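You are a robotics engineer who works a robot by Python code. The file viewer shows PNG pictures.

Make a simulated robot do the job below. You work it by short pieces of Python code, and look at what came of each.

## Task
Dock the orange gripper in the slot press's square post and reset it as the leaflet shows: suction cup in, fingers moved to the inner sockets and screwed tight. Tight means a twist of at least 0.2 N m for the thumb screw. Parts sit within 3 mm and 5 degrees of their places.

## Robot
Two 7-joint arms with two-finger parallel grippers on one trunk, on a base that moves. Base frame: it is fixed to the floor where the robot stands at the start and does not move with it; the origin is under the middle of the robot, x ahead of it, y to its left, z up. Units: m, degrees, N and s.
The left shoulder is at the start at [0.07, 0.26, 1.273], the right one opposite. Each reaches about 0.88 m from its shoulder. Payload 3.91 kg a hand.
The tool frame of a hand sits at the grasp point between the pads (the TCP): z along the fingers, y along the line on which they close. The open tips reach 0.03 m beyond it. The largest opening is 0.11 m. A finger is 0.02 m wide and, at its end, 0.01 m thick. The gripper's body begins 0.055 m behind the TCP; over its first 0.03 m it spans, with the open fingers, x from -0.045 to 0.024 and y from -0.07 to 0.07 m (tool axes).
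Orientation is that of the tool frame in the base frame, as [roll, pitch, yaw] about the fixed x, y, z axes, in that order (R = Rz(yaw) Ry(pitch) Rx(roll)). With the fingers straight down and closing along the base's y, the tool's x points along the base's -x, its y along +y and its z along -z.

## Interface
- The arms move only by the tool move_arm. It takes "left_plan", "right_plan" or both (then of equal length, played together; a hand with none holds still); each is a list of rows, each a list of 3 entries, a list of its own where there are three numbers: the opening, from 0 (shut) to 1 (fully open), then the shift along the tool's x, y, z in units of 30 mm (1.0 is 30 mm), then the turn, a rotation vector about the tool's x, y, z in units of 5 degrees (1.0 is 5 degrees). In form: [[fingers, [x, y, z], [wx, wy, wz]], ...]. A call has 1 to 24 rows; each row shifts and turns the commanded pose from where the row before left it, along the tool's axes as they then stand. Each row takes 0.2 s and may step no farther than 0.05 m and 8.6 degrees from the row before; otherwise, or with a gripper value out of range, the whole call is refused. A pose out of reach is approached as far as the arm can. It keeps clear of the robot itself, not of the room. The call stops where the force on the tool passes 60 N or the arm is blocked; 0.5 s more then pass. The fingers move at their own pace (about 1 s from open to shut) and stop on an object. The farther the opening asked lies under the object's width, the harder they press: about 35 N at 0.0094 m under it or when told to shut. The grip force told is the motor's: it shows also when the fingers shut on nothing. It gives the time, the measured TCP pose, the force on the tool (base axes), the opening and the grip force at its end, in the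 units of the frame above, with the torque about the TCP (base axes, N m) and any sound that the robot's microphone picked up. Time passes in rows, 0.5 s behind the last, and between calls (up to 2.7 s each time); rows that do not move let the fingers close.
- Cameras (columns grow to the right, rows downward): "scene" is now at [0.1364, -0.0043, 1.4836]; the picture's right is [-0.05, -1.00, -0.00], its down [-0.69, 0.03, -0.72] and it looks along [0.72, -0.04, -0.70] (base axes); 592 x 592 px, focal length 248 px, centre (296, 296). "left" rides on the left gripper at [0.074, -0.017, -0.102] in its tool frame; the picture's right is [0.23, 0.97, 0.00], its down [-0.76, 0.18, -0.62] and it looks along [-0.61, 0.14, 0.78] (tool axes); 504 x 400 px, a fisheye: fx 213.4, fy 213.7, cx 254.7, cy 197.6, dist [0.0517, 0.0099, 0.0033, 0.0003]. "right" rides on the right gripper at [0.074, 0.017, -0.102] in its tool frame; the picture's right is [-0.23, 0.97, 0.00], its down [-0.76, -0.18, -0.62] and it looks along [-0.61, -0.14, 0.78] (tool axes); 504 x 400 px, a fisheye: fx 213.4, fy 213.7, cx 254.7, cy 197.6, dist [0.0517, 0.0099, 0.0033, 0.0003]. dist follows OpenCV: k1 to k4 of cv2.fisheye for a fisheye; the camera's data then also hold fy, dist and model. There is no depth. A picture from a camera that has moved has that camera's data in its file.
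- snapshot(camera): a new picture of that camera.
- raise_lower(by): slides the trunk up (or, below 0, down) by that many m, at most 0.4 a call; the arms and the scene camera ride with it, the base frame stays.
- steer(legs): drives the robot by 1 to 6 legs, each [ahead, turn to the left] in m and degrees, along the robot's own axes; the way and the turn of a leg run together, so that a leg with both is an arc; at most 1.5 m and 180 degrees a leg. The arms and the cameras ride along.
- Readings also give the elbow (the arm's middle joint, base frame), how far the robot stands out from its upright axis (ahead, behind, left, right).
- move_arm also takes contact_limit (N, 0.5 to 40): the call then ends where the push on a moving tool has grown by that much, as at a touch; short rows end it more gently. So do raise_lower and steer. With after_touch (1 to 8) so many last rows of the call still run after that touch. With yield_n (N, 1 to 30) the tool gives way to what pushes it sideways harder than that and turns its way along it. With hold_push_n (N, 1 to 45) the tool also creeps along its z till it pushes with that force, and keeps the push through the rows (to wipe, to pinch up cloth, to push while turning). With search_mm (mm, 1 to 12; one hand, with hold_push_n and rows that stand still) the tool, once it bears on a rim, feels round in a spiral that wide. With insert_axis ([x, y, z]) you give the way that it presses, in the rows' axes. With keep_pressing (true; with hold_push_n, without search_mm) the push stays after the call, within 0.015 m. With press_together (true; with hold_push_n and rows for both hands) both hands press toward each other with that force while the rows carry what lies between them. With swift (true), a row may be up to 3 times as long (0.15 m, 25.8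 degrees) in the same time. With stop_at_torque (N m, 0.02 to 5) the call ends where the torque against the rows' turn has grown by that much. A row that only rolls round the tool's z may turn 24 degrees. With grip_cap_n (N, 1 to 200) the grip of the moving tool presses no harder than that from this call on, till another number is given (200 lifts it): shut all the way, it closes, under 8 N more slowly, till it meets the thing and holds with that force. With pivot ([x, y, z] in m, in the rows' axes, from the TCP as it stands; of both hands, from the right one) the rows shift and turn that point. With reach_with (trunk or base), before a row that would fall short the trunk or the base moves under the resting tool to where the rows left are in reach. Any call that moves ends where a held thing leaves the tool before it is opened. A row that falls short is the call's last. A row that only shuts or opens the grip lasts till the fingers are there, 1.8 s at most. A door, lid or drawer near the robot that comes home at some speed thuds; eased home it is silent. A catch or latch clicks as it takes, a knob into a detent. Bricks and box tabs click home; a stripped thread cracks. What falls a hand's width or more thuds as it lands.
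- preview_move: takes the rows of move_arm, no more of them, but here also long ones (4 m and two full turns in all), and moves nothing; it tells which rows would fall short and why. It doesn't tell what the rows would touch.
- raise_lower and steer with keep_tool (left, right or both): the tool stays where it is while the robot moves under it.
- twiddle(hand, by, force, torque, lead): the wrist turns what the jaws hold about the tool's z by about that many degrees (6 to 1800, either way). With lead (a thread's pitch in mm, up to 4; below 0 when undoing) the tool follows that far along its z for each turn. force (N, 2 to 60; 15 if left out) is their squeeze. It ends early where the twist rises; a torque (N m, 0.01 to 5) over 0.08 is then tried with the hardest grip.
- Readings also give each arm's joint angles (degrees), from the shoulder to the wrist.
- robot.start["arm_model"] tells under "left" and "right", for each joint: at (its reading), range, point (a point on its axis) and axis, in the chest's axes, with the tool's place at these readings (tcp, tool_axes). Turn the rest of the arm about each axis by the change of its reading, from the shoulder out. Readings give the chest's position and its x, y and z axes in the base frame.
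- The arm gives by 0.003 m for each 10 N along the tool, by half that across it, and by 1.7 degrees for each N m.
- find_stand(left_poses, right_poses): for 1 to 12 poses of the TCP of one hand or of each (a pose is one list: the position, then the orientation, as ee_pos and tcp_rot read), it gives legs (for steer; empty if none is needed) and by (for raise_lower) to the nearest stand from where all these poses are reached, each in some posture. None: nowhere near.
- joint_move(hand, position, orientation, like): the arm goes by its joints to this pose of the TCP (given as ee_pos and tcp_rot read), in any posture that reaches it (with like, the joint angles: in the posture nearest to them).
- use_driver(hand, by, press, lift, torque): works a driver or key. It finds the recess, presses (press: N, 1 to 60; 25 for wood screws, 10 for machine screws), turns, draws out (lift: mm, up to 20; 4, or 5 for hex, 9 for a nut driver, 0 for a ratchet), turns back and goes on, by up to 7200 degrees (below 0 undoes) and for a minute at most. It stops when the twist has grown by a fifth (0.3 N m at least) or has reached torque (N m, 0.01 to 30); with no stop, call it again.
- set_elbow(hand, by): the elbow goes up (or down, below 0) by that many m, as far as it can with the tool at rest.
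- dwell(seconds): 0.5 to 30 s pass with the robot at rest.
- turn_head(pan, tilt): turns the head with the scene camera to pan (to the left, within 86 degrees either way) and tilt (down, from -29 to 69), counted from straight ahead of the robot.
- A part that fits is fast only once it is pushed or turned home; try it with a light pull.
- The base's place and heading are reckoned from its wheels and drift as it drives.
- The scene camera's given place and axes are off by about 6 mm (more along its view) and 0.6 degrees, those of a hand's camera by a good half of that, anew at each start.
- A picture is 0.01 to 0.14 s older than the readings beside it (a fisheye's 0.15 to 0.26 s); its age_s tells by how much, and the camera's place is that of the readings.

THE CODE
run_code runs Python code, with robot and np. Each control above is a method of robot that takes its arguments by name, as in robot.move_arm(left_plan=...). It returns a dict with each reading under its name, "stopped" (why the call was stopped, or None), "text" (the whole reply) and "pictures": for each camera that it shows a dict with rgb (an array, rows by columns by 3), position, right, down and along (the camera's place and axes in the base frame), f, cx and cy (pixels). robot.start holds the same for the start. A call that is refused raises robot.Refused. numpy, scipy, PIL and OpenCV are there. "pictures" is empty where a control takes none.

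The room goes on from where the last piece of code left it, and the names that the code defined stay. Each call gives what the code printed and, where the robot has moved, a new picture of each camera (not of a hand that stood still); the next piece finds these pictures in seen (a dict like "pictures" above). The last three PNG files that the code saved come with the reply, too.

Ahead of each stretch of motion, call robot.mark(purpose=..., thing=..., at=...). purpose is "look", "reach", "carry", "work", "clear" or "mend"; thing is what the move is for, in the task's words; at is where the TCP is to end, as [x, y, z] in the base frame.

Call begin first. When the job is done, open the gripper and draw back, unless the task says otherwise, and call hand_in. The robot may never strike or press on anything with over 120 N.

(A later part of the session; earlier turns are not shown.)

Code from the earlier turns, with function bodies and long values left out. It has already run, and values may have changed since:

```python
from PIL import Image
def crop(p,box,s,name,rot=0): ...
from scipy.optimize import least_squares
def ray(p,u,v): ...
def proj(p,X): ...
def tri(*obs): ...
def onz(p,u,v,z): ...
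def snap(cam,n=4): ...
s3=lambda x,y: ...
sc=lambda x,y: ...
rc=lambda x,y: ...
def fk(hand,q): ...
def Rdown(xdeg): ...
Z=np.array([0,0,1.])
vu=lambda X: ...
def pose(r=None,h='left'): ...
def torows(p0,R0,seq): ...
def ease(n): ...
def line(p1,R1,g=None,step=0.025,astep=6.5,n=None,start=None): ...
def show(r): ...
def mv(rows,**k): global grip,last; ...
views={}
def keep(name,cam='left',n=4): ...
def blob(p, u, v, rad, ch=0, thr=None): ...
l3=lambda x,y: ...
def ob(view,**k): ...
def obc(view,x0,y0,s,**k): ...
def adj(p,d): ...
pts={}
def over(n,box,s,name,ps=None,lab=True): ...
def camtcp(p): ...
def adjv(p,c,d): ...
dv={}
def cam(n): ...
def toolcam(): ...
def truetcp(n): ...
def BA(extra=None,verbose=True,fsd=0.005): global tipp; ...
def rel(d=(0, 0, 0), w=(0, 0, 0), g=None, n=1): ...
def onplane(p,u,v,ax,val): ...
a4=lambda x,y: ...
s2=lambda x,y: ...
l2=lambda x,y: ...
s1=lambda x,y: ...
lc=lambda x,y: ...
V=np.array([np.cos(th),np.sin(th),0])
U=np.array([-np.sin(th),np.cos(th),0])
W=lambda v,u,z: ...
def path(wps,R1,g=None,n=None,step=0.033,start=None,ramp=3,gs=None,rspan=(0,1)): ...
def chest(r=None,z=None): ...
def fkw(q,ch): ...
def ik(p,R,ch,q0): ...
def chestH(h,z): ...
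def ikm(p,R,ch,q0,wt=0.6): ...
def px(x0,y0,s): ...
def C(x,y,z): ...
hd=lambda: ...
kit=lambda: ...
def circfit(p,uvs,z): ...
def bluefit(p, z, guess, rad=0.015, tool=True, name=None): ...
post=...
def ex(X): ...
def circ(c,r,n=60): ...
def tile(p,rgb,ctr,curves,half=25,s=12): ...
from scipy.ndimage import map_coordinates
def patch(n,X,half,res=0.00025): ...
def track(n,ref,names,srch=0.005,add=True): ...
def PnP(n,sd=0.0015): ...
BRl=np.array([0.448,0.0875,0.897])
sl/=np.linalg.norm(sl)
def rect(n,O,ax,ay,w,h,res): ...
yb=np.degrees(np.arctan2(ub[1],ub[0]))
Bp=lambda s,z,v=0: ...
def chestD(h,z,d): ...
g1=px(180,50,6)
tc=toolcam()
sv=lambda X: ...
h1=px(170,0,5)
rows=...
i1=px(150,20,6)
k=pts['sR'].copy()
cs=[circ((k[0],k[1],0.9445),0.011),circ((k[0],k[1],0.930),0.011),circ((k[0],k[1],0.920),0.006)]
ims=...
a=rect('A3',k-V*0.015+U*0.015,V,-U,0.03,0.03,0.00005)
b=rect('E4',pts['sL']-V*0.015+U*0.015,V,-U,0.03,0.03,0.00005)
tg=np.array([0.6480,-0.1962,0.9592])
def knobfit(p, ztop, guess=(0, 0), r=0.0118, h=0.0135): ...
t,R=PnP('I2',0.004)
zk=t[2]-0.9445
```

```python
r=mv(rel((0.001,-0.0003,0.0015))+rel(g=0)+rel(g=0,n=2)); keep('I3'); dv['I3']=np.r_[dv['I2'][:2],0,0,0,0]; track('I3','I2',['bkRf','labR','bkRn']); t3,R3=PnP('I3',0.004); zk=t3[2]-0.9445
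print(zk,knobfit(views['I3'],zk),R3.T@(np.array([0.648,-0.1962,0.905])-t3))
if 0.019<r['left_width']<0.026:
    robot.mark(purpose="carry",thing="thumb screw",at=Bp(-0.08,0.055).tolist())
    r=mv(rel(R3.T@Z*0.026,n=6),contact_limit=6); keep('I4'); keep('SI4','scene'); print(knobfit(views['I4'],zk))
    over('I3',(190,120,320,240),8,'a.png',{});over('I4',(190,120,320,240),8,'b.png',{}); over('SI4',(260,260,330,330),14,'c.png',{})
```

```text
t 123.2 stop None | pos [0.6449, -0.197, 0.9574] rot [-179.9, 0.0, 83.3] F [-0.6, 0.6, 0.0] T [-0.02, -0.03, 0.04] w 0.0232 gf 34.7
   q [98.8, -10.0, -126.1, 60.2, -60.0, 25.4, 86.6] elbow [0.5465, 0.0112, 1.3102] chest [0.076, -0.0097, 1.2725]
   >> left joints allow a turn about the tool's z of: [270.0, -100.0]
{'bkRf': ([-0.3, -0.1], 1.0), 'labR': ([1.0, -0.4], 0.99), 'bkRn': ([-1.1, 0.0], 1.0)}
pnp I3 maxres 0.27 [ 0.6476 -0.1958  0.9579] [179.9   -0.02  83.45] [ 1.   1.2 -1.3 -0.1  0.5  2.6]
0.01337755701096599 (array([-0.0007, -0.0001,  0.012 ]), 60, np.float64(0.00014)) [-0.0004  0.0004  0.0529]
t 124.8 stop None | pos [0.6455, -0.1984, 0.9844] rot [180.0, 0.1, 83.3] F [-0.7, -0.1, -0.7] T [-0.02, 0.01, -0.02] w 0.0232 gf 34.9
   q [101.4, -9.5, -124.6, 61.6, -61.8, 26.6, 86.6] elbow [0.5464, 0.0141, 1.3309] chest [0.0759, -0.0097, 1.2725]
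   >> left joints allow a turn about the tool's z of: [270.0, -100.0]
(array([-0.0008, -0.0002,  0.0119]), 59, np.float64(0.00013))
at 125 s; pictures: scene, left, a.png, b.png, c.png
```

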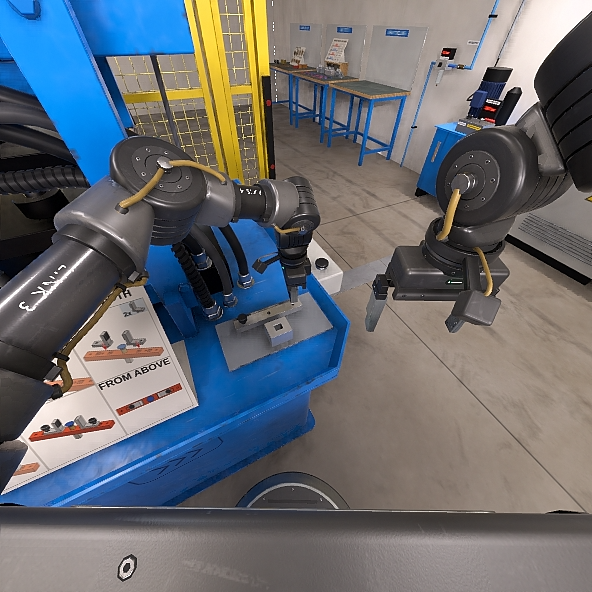

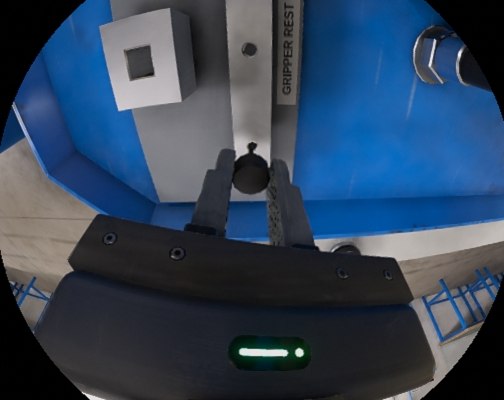

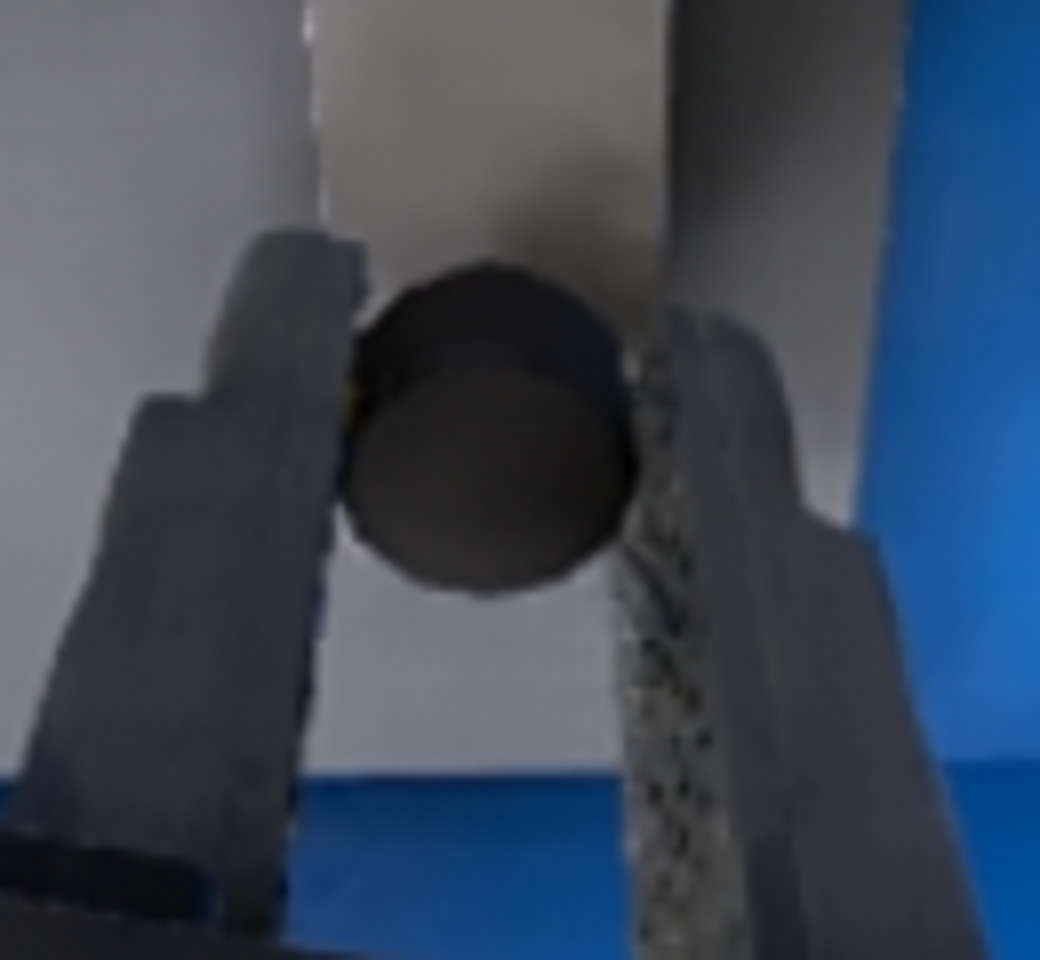

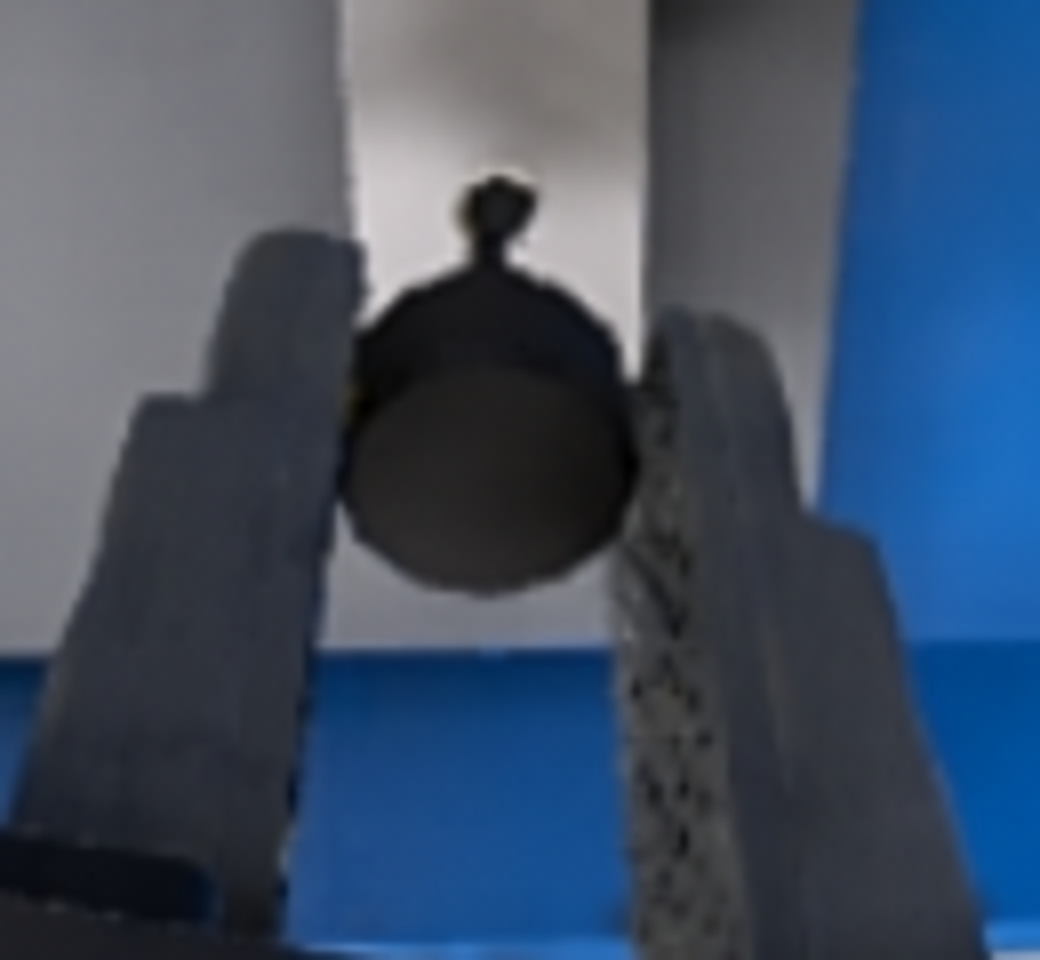

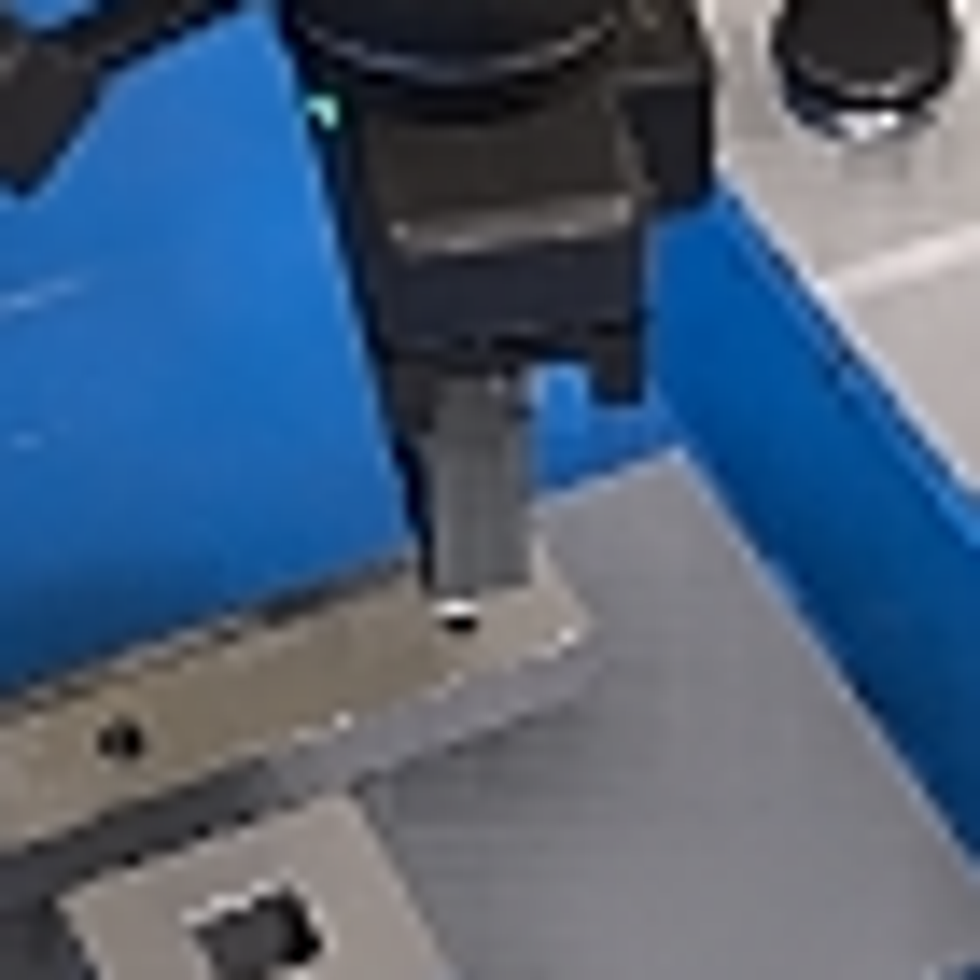

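```python
v0=vu(pose()[0])
rows=path([W(v0[0]-0.002,v0[1],1.005),W(0.57,v0[1]+0.02,1.04),C(0.375,0.005,1.045)],Rdown(63),step=0.034)
pv=robot.preview_move(left_plan=rows)['text']; print(pv)
assert pv.startswith('every')
r=mv(rows); e=np.array(r['left_elbow']); print('elbow',vu(e),np.hypot(e[0]-0.078,e[1]+0.01)); keep('J0')
assert e[2]<1.43 and np.hypot(e[0]-0.078,e[1]+0.01)<0.495 and r['stopped'] is None
last=robot.steer(legs=[[0,42]]); show(last); keep('J1'); keep('SJ1','scene'); print(hd())
for k in('bNL','bNR'):
    q=proj(cam('SJ1'),pts[k]); print(k,q,blob(views['SJ1'],*q,4,ch=2))
rows=path([W(0.415,0.38,1.112),W(0.46,0.52,1.125),Bp(-0.08,0.080)],Rdown(yb),step=0.036)
pv=robot.preview_move(left_plan=rows)['text']; print(pv)
assert pv.startswith('every') and last['stopped'] is None
r=mv(rows); keep('J2'); keep('SJ2','scene'); print(knobfit(views['J2'],zk))
over('J2',(180,10,360,210),6,'a.png',post()); over('J0',(215,125,290,200),14,'b.png',{}); over('SJ2',(70,220,160,310),12,'c.png',{})
```

```text
len 0.259 rows 10 max step 0.037
every row is in reach
t 127.2 stop None | pos [0.4303, -0.1259, 1.0461] rot [180.0, 0.1, 63.1] F [0.9, -0.2, -0.8] T [-0.01, -0.03, -0.03] w 0.0232 gf 34.9
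   q [110.8, -1.6, -105.3, 119.1, -66.1, 10.6, 112.1] elbow [0.5513, 0.0628, 1.3989] chest [0.0757, -0.0095, 1.2721]
   >> left joints allow a turn about the tool's z of: [290.0, -60.0]
elbow [ 0.5546 -0.0184  1.3989] 0.4788660877531421
t 129.7 stop None | pos [0.4213, 0.1339, 1.0456] rot [-179.9, 0.0, 104.0] F [-0.3, -0.9, 0.3] T [-0.02, 0.0, -0.03] w 0.0232 gf 34.9
   q [110.8, -1.6, -105.3, 119.0, -66.1, 10.8, 112.0] elbow [0.3911, 0.3574, 1.4024] chest [0.077, -0.0096, 1.2718]
22.05570106279463
bNL [ 89.9237 307.552 ] (np.float64(91.43063829787232), np.float64(307.1710638297872))
bNR [123.6688 316.2387] (np.float64(125.63636363636363), np.float64(315.01185770750993))
len 0.552 rows 18 max step 0.0368
every row is in reach
t 133.9 stop None | pos [0.4521, 0.6195, 1.1185] rot [-179.8, 0.2, 97.0] F [0.0, 0.2, -0.2] T [0.0, -0.01, -0.02] w 0.0232 gf 34.6
   q [121.7, 38.6, -133.4, 75.7, -74.5, 29.1, 16.7] elbow [0.2178, 0.5644, 1.4167] chest [0.0782, -0.0084, 1.2707]
   >> left joints allow a turn about the tool's z of: [190.0, -160.0]
(array([-0.0007, -0.0001,  0.0119]), 60, np.float64(0.00017))
at 134 s; pictures: scene, right, left, a.png, b.png, c.png
```

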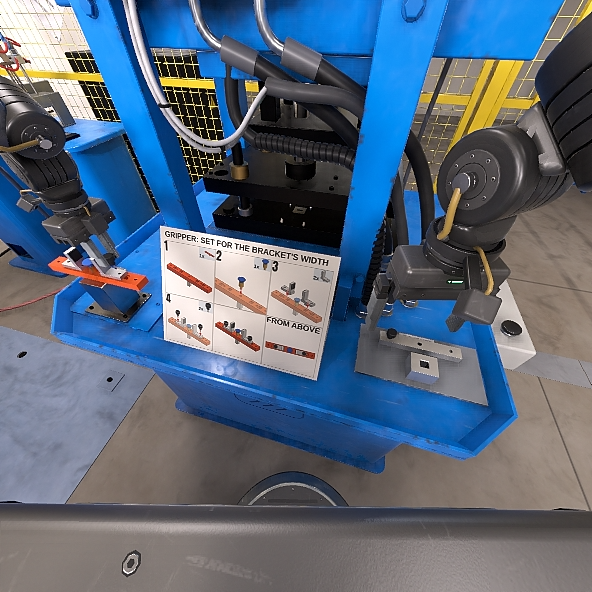

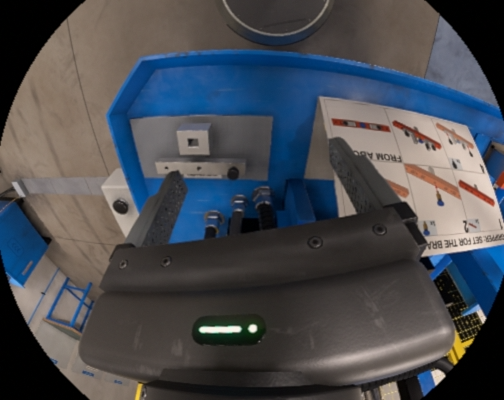

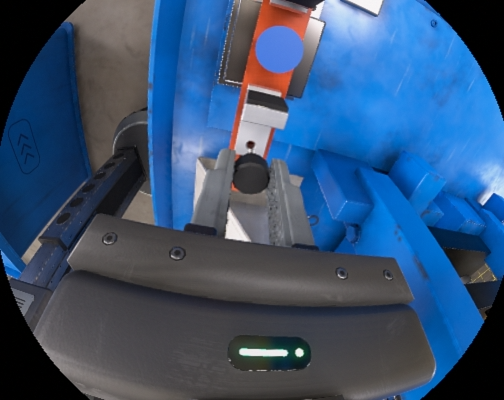

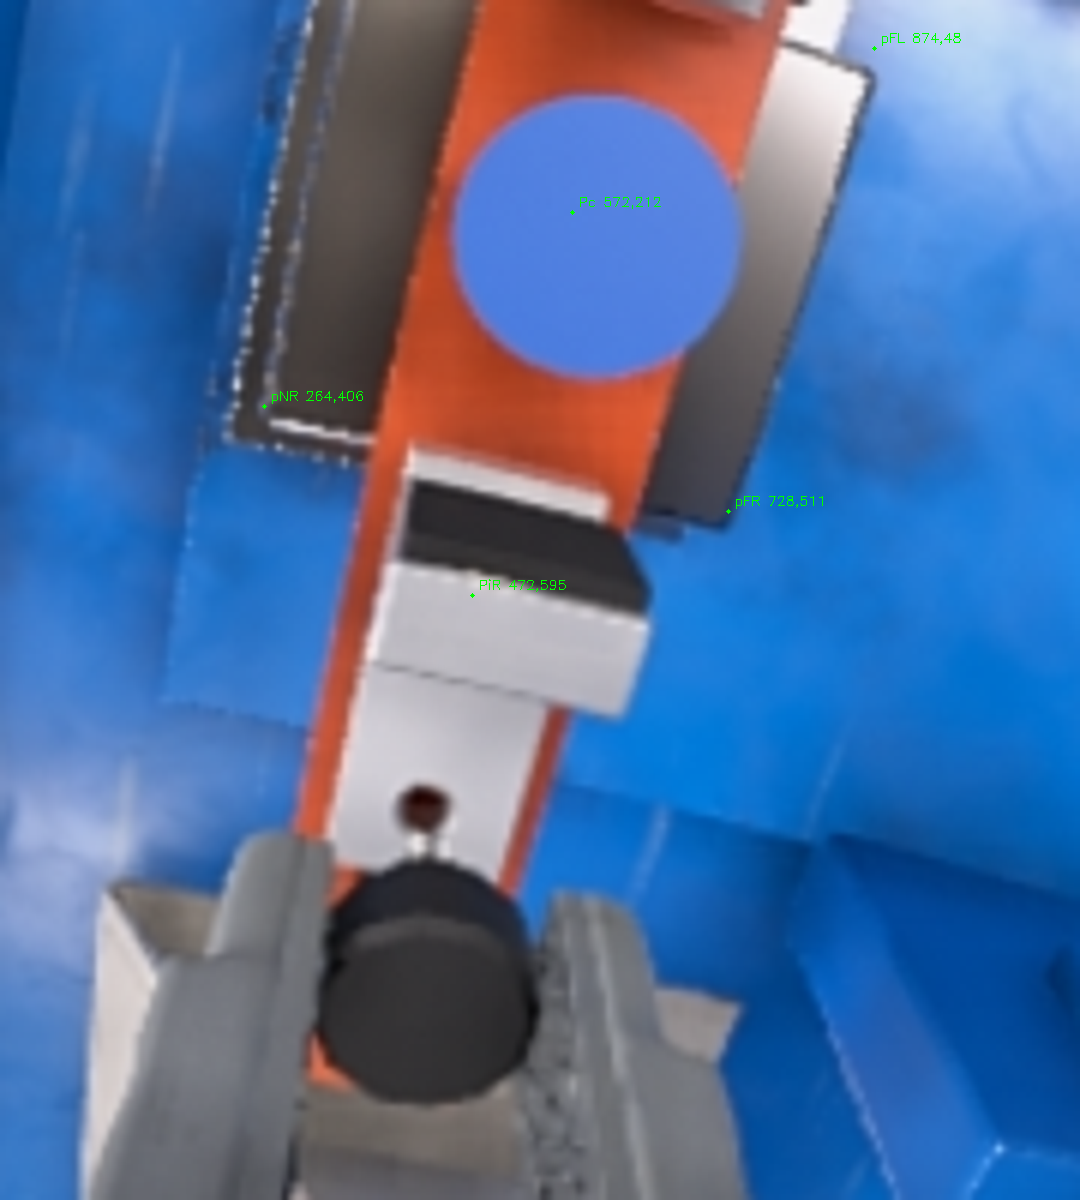

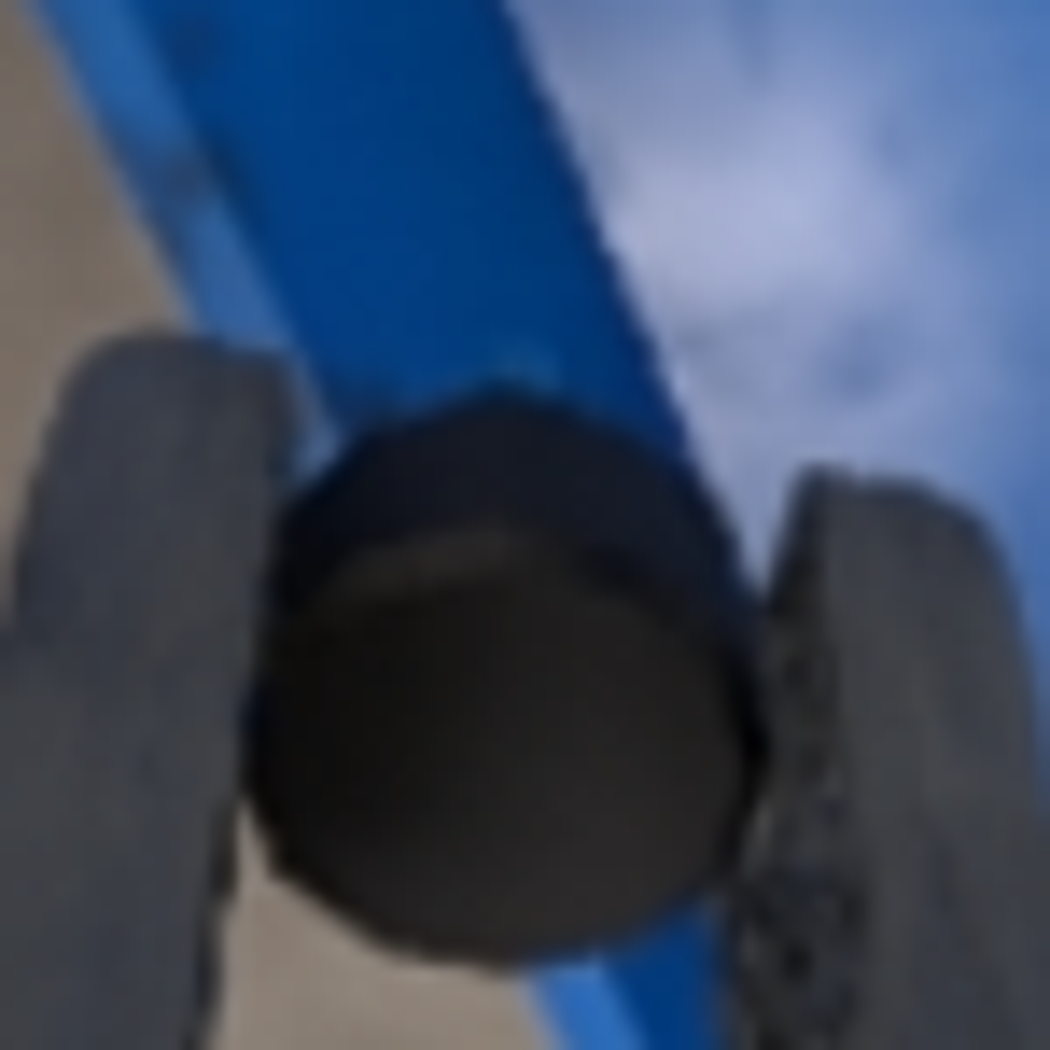

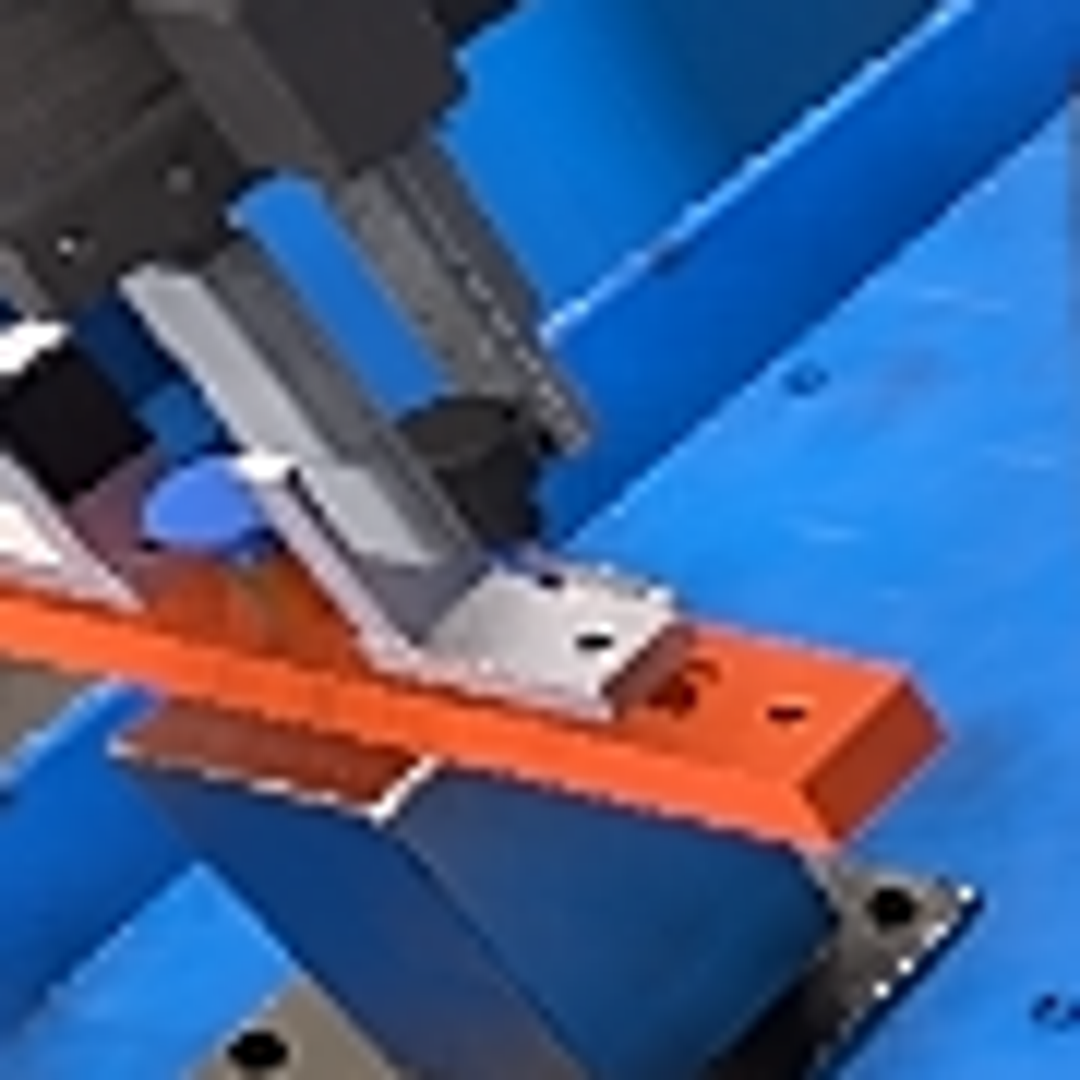

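```python
obc('H5',170,0,5,pNR=(268,470),pNL=(337,100),pFL=(724,203),bNL=(376,22),tab=(928,34)); PnP('H5',0.004)
hR=onz(cam('H5'),*h1(389,761),pts['Pc'][2]+0.01); print('hole from H5',sv(hR),sv(onz(cam('H5'),*h1(347,907),pts['Pc'][2])))
obc('J2',180,10,6,pNR=(264,427),pFR=(728,531),pFL=(878,72)); ob('J2',sc1=blob(views['J2'],433,23,6,ch=2))
t,R=PnP('J2',0.005); j2=px(180,10,6)
hR2=onz(cam('J2'),*j2(425.5,809),pts['Pc'][2]+0.01); print('hole from J2',sv(hR2))
cf=circfit(cam('J2'),[j2(*q) for q in [(451,233),(597,92),(743,238),(596,381)]],pts['Pc'][2]+0.0305); print('cup',sv(np.r_[cf[0][:2],0]),cf)
tipT=np.array([-0.0007,-0.0001,0.054]); print('tip px',(proj(tc,tipT)+.5-[180,10])*6,(proj(tc,tipT+[0.0025,0,0])+.5-[180,10])*6)
pts['fR']=0.5*(hR+hR2); d=pts['fR']-(t+R@tipT); print(R.T@d)
r=mv(rel(R.T@np.r_[d[:2],-0.004],(-0.15,0.15,0))+rel(R.T@np.r_[0,0,d[2]+0.008],n=2)); keep('J3'); keep('SJ3','scene')
dv['J3']=np.r_[dv['J2'][:2],0,0,0,0]; track('J3','J2',['pNR','pFR','pFL','sc1']); t,R=PnP('J3',0.005); d=pts['fR']-(t+R@tipT); print(R.T@d)
over('J3',(215,115,290,190),14,'a.png',{'fR':pts['fR'],'tip':t+R@tipT},False); over('SJ3',(70,220,160,310),12,'c.png',{})
```

```text
pnp H5 maxres 0.49 [0.4507 0.638  1.1363] [-179.94    0.18   97.15] [-1.6  2.1  0.5  0.9 -1.   2.2]
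hole from H5 [-0.0793 -0.0002  0.01  ] [-0.1216 -0.0009  0.    ]
pnp J2 maxres 0.28 [0.4527 0.6218 1.118 ] [-179.84    0.1    97.24] [-1.1  2.9 -0.5 -0.3 -0.   2.8]
hole from J2 [-0.079  -0.0007  0.01  ]
cup [-0.0002 -0.0001 -1.0392] (array([0.4432, 0.6979, 0.0152]), np.float64(3.6301054044644496e-05))
tip px [429.1047 848.5617] [433.3262 831.8331]
[-0.0014 -0.0002  0.0148]
t 134.9 stop None | pos [0.4525, 0.6188, 1.1075] rot [179.8, 0.0, 97.1] F [0.0, 0.1, 0.1] T [-0.01, -0.01, -0.04] w 0.0232 gf 35.6
   q [121.6, 38.9, -134.9, 77.5, -71.8, 28.5, 18.6] elbow [0.2168, 0.5682, 1.4125] chest [0.0778, -0.0069, 1.2713]
   >> left joints allow a turn about the tool's z of: [190.0, -150.0]
{'pNR': ([2.0, 1.0], 0.93), 'pFR': ([1.9, 0.5], 0.99), 'pFL': ([2.1, 0.1], 0.94), 'sc1': ([1.9, -1.3], 0.94)}
pnp J3 maxres 0.35 [0.4518 0.621  1.1075] [179.76  -0.08  97.31] [-2.8  2.   0.4  0.7 -0.8  5.3]
[-0.0009  0.0005  0.0043]
at 135 s; pictures: scene, left, a.png, c.png
```

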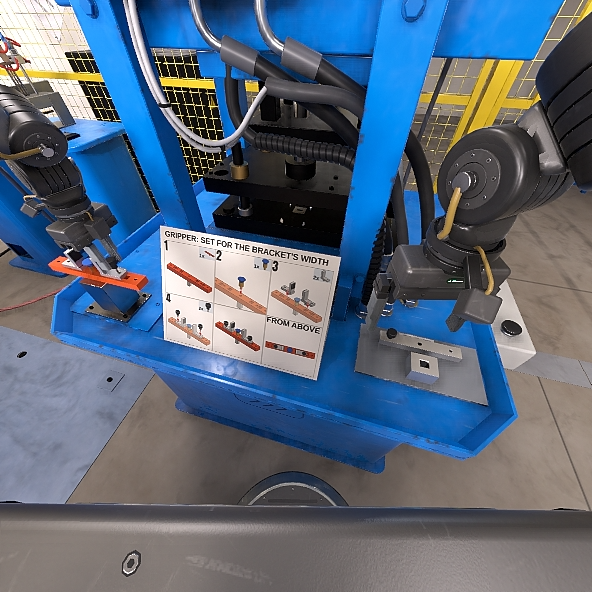

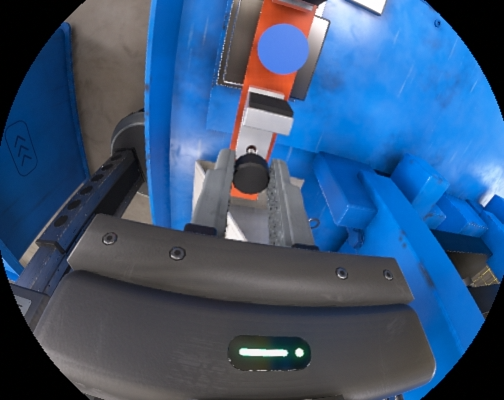

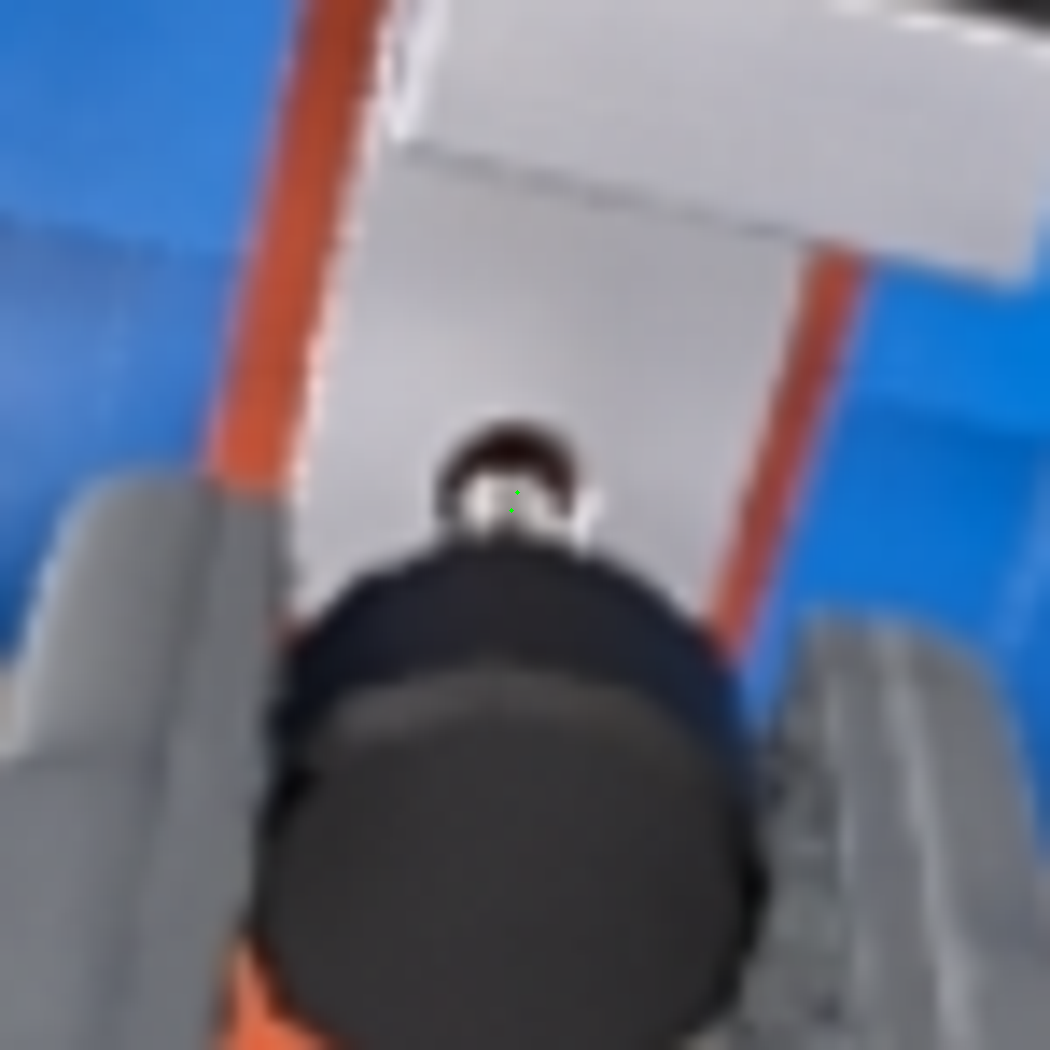

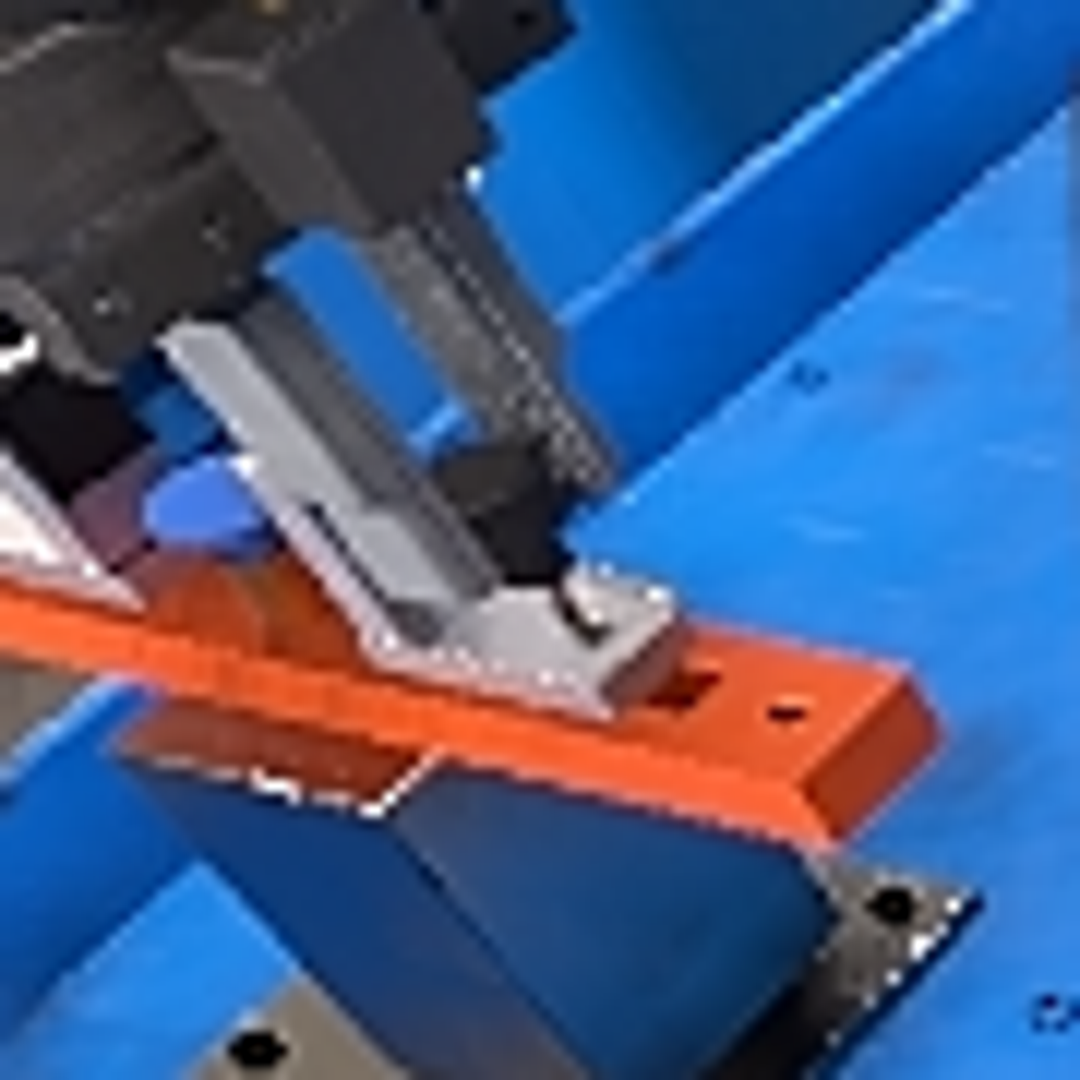

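```python
dn=R.T@-Z
r=mv(rel(dn*0.002+[-0.0011,0.0003,0])+rel(dn*0.010,n=4)+rel(dn*0.008,n=5),contact_limit=3); keep('J4'); keep('SJ4','scene')
dv['J4']=np.r_[dv['J3'][:2],0,0,0,0]; track('J4','J3',['pNR','pFR','pFL','sc1']); t,R=PnP('J4',0.005); print(sv(t+R@tipT),knobfit(views['J4'],zk))
over('J4',(180,10,360,210),6,'a.png',{}); over('SJ4',(70,220,160,310),12,'c.png',{})
```

```text
t 137.1 stop stopped in row 8 (left hand): the force on the tool changed by as much as was asked; the commanded pose now lies on the row's line, as far along as the tool got | pos [0.4537, 0.6171, 1.0946] rot [179.8, 0.0, 97.1] F [0.4, -0.1, 1.6] T [0.02, 0.05, -0.02] w 0.0232 gf 35.1
   q [120.0, 39.3, -134.4, 77.9, -70.7, 27.2, 19.4] elbow [0.2158, 0.5666, 1.4082] chest [0.0774, -0.0073, 1.2712]
   >> left joints allow a turn about the tool's z of: [190.0, -150.0]
   >> stopped in row 8 (left hand): the force on the tool changed by as much as was asked; the commanded pose now lies on the row's line, as far along as the tool got
{'pNR': ([0.5, 0.4], 0.86), 'pFR': ([0.4, -0.0], 0.99), 'pFL': ([0.7, 0.6], 0.96)}
pnp J4 maxres 0.2 [0.4523 0.6202 1.0945] [179.88   0.06  97.19] [-3.   1.5 -0.4 -0.3  0.   3.7]
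[-0.0792 -0.0006  0.0014] (array([-0.0007, -0.0001,  0.0119]), 60, np.float64(0.00014))
at 137 s; pictures: scene, left, a.png, c.png
```

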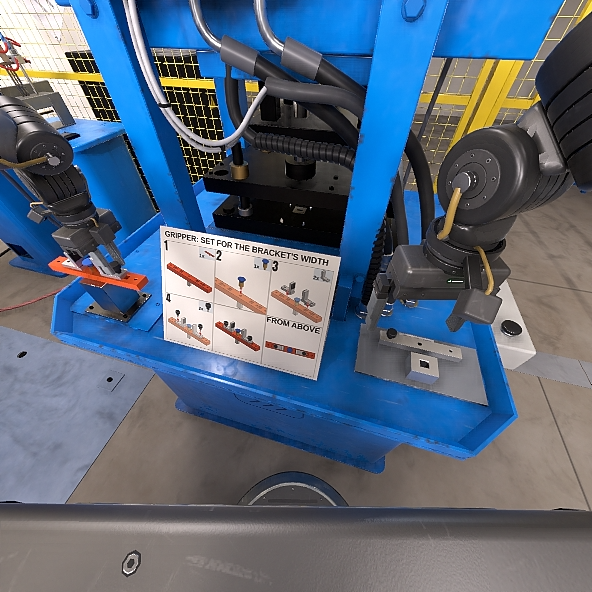

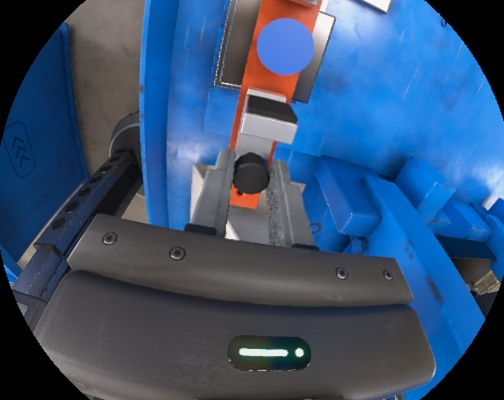

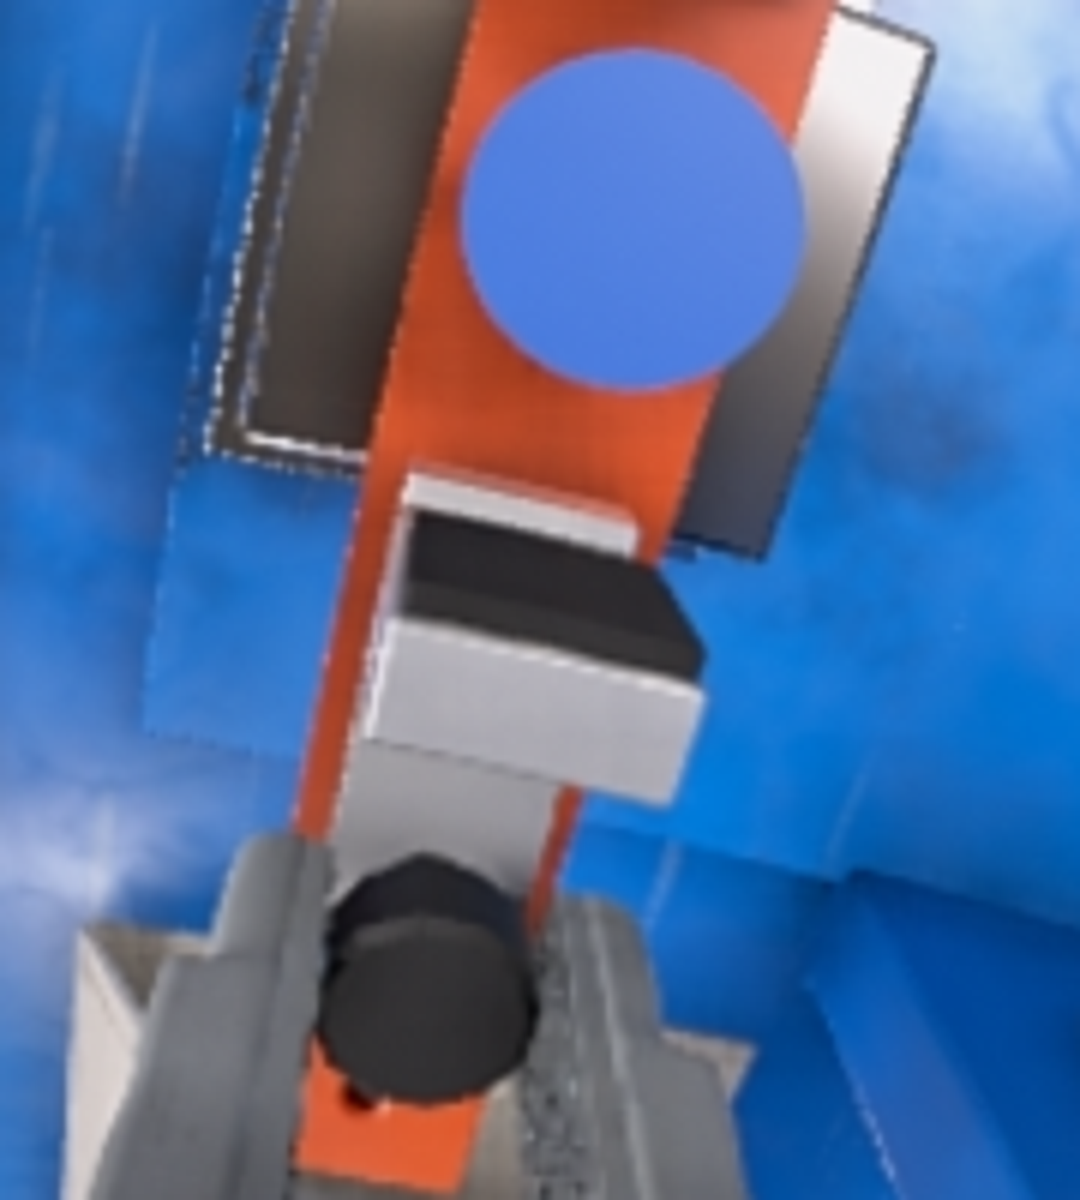

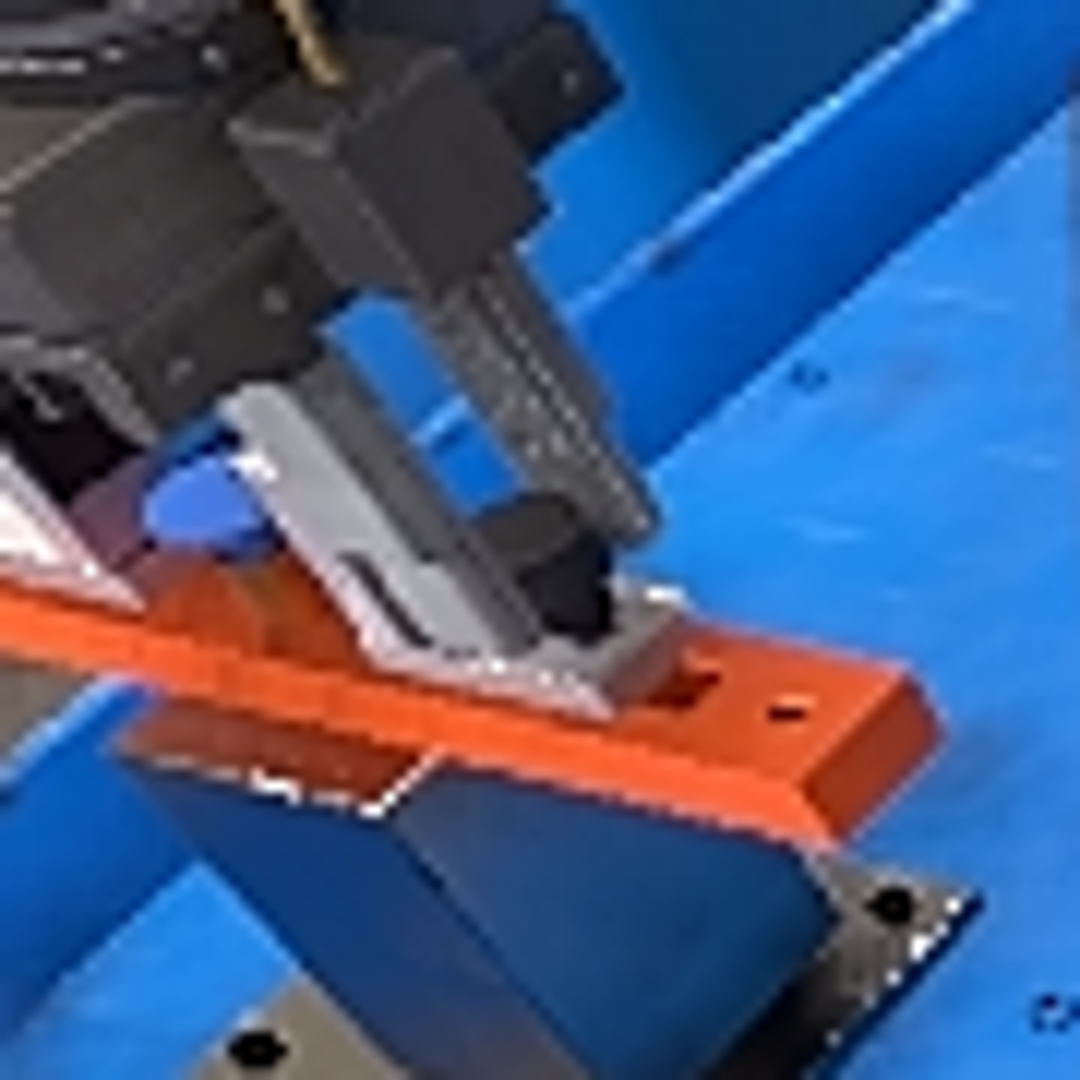

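```python
robot.mark(purpose="work",thing="thumb screw",at=Bp(-0.079,0.048).tolist())
rows=rel((0,0,0.0005),(0,0,4))+rel((0,0,0.0004),(0,0,170),n=20)
print(robot.preview_move(left_plan=rows)['text'])
r=mv(rows,pivot=[-0.0007,-0.0001,0.02],stop_at_torque=0.12); keep('J5'); keep('SJ5','scene'); print(knobfit(views['J5'],zk),camtcp(views['J4'])[0],camtcp(views['J5'])[0])
over('J5',(150,10,370,245),5,'a.png',{}); over('SJ5',(40,190,190,340),8,'c.png',{})
```

```text
every row is in reach
t 141.6 stop None | pos [0.4527, 0.6159, 1.0939] rot [-179.9, 0.0, -76.7] F [-0.1, -0.2, 0.7] T [-0.12, 0.13, -0.01] w 0.0232 gf 35.3
   q [121.4, 38.6, -137.4, 79.1, -68.2, 28.5, -152.8] elbow [0.2186, 0.5631, 1.4105] chest [0.0788, -0.0098, 1.2701]
   >> left joints allow a turn about the tool's z of: [20.0, -330.0]
(array([-0.0007, -0.0001,  0.012 ]), 59, np.float64(0.00019)) [0.4553 0.6187 1.0949] [0.4525 0.6147 1.0933]
at 142 s; pictures: scene, left, a.png, c.png
```

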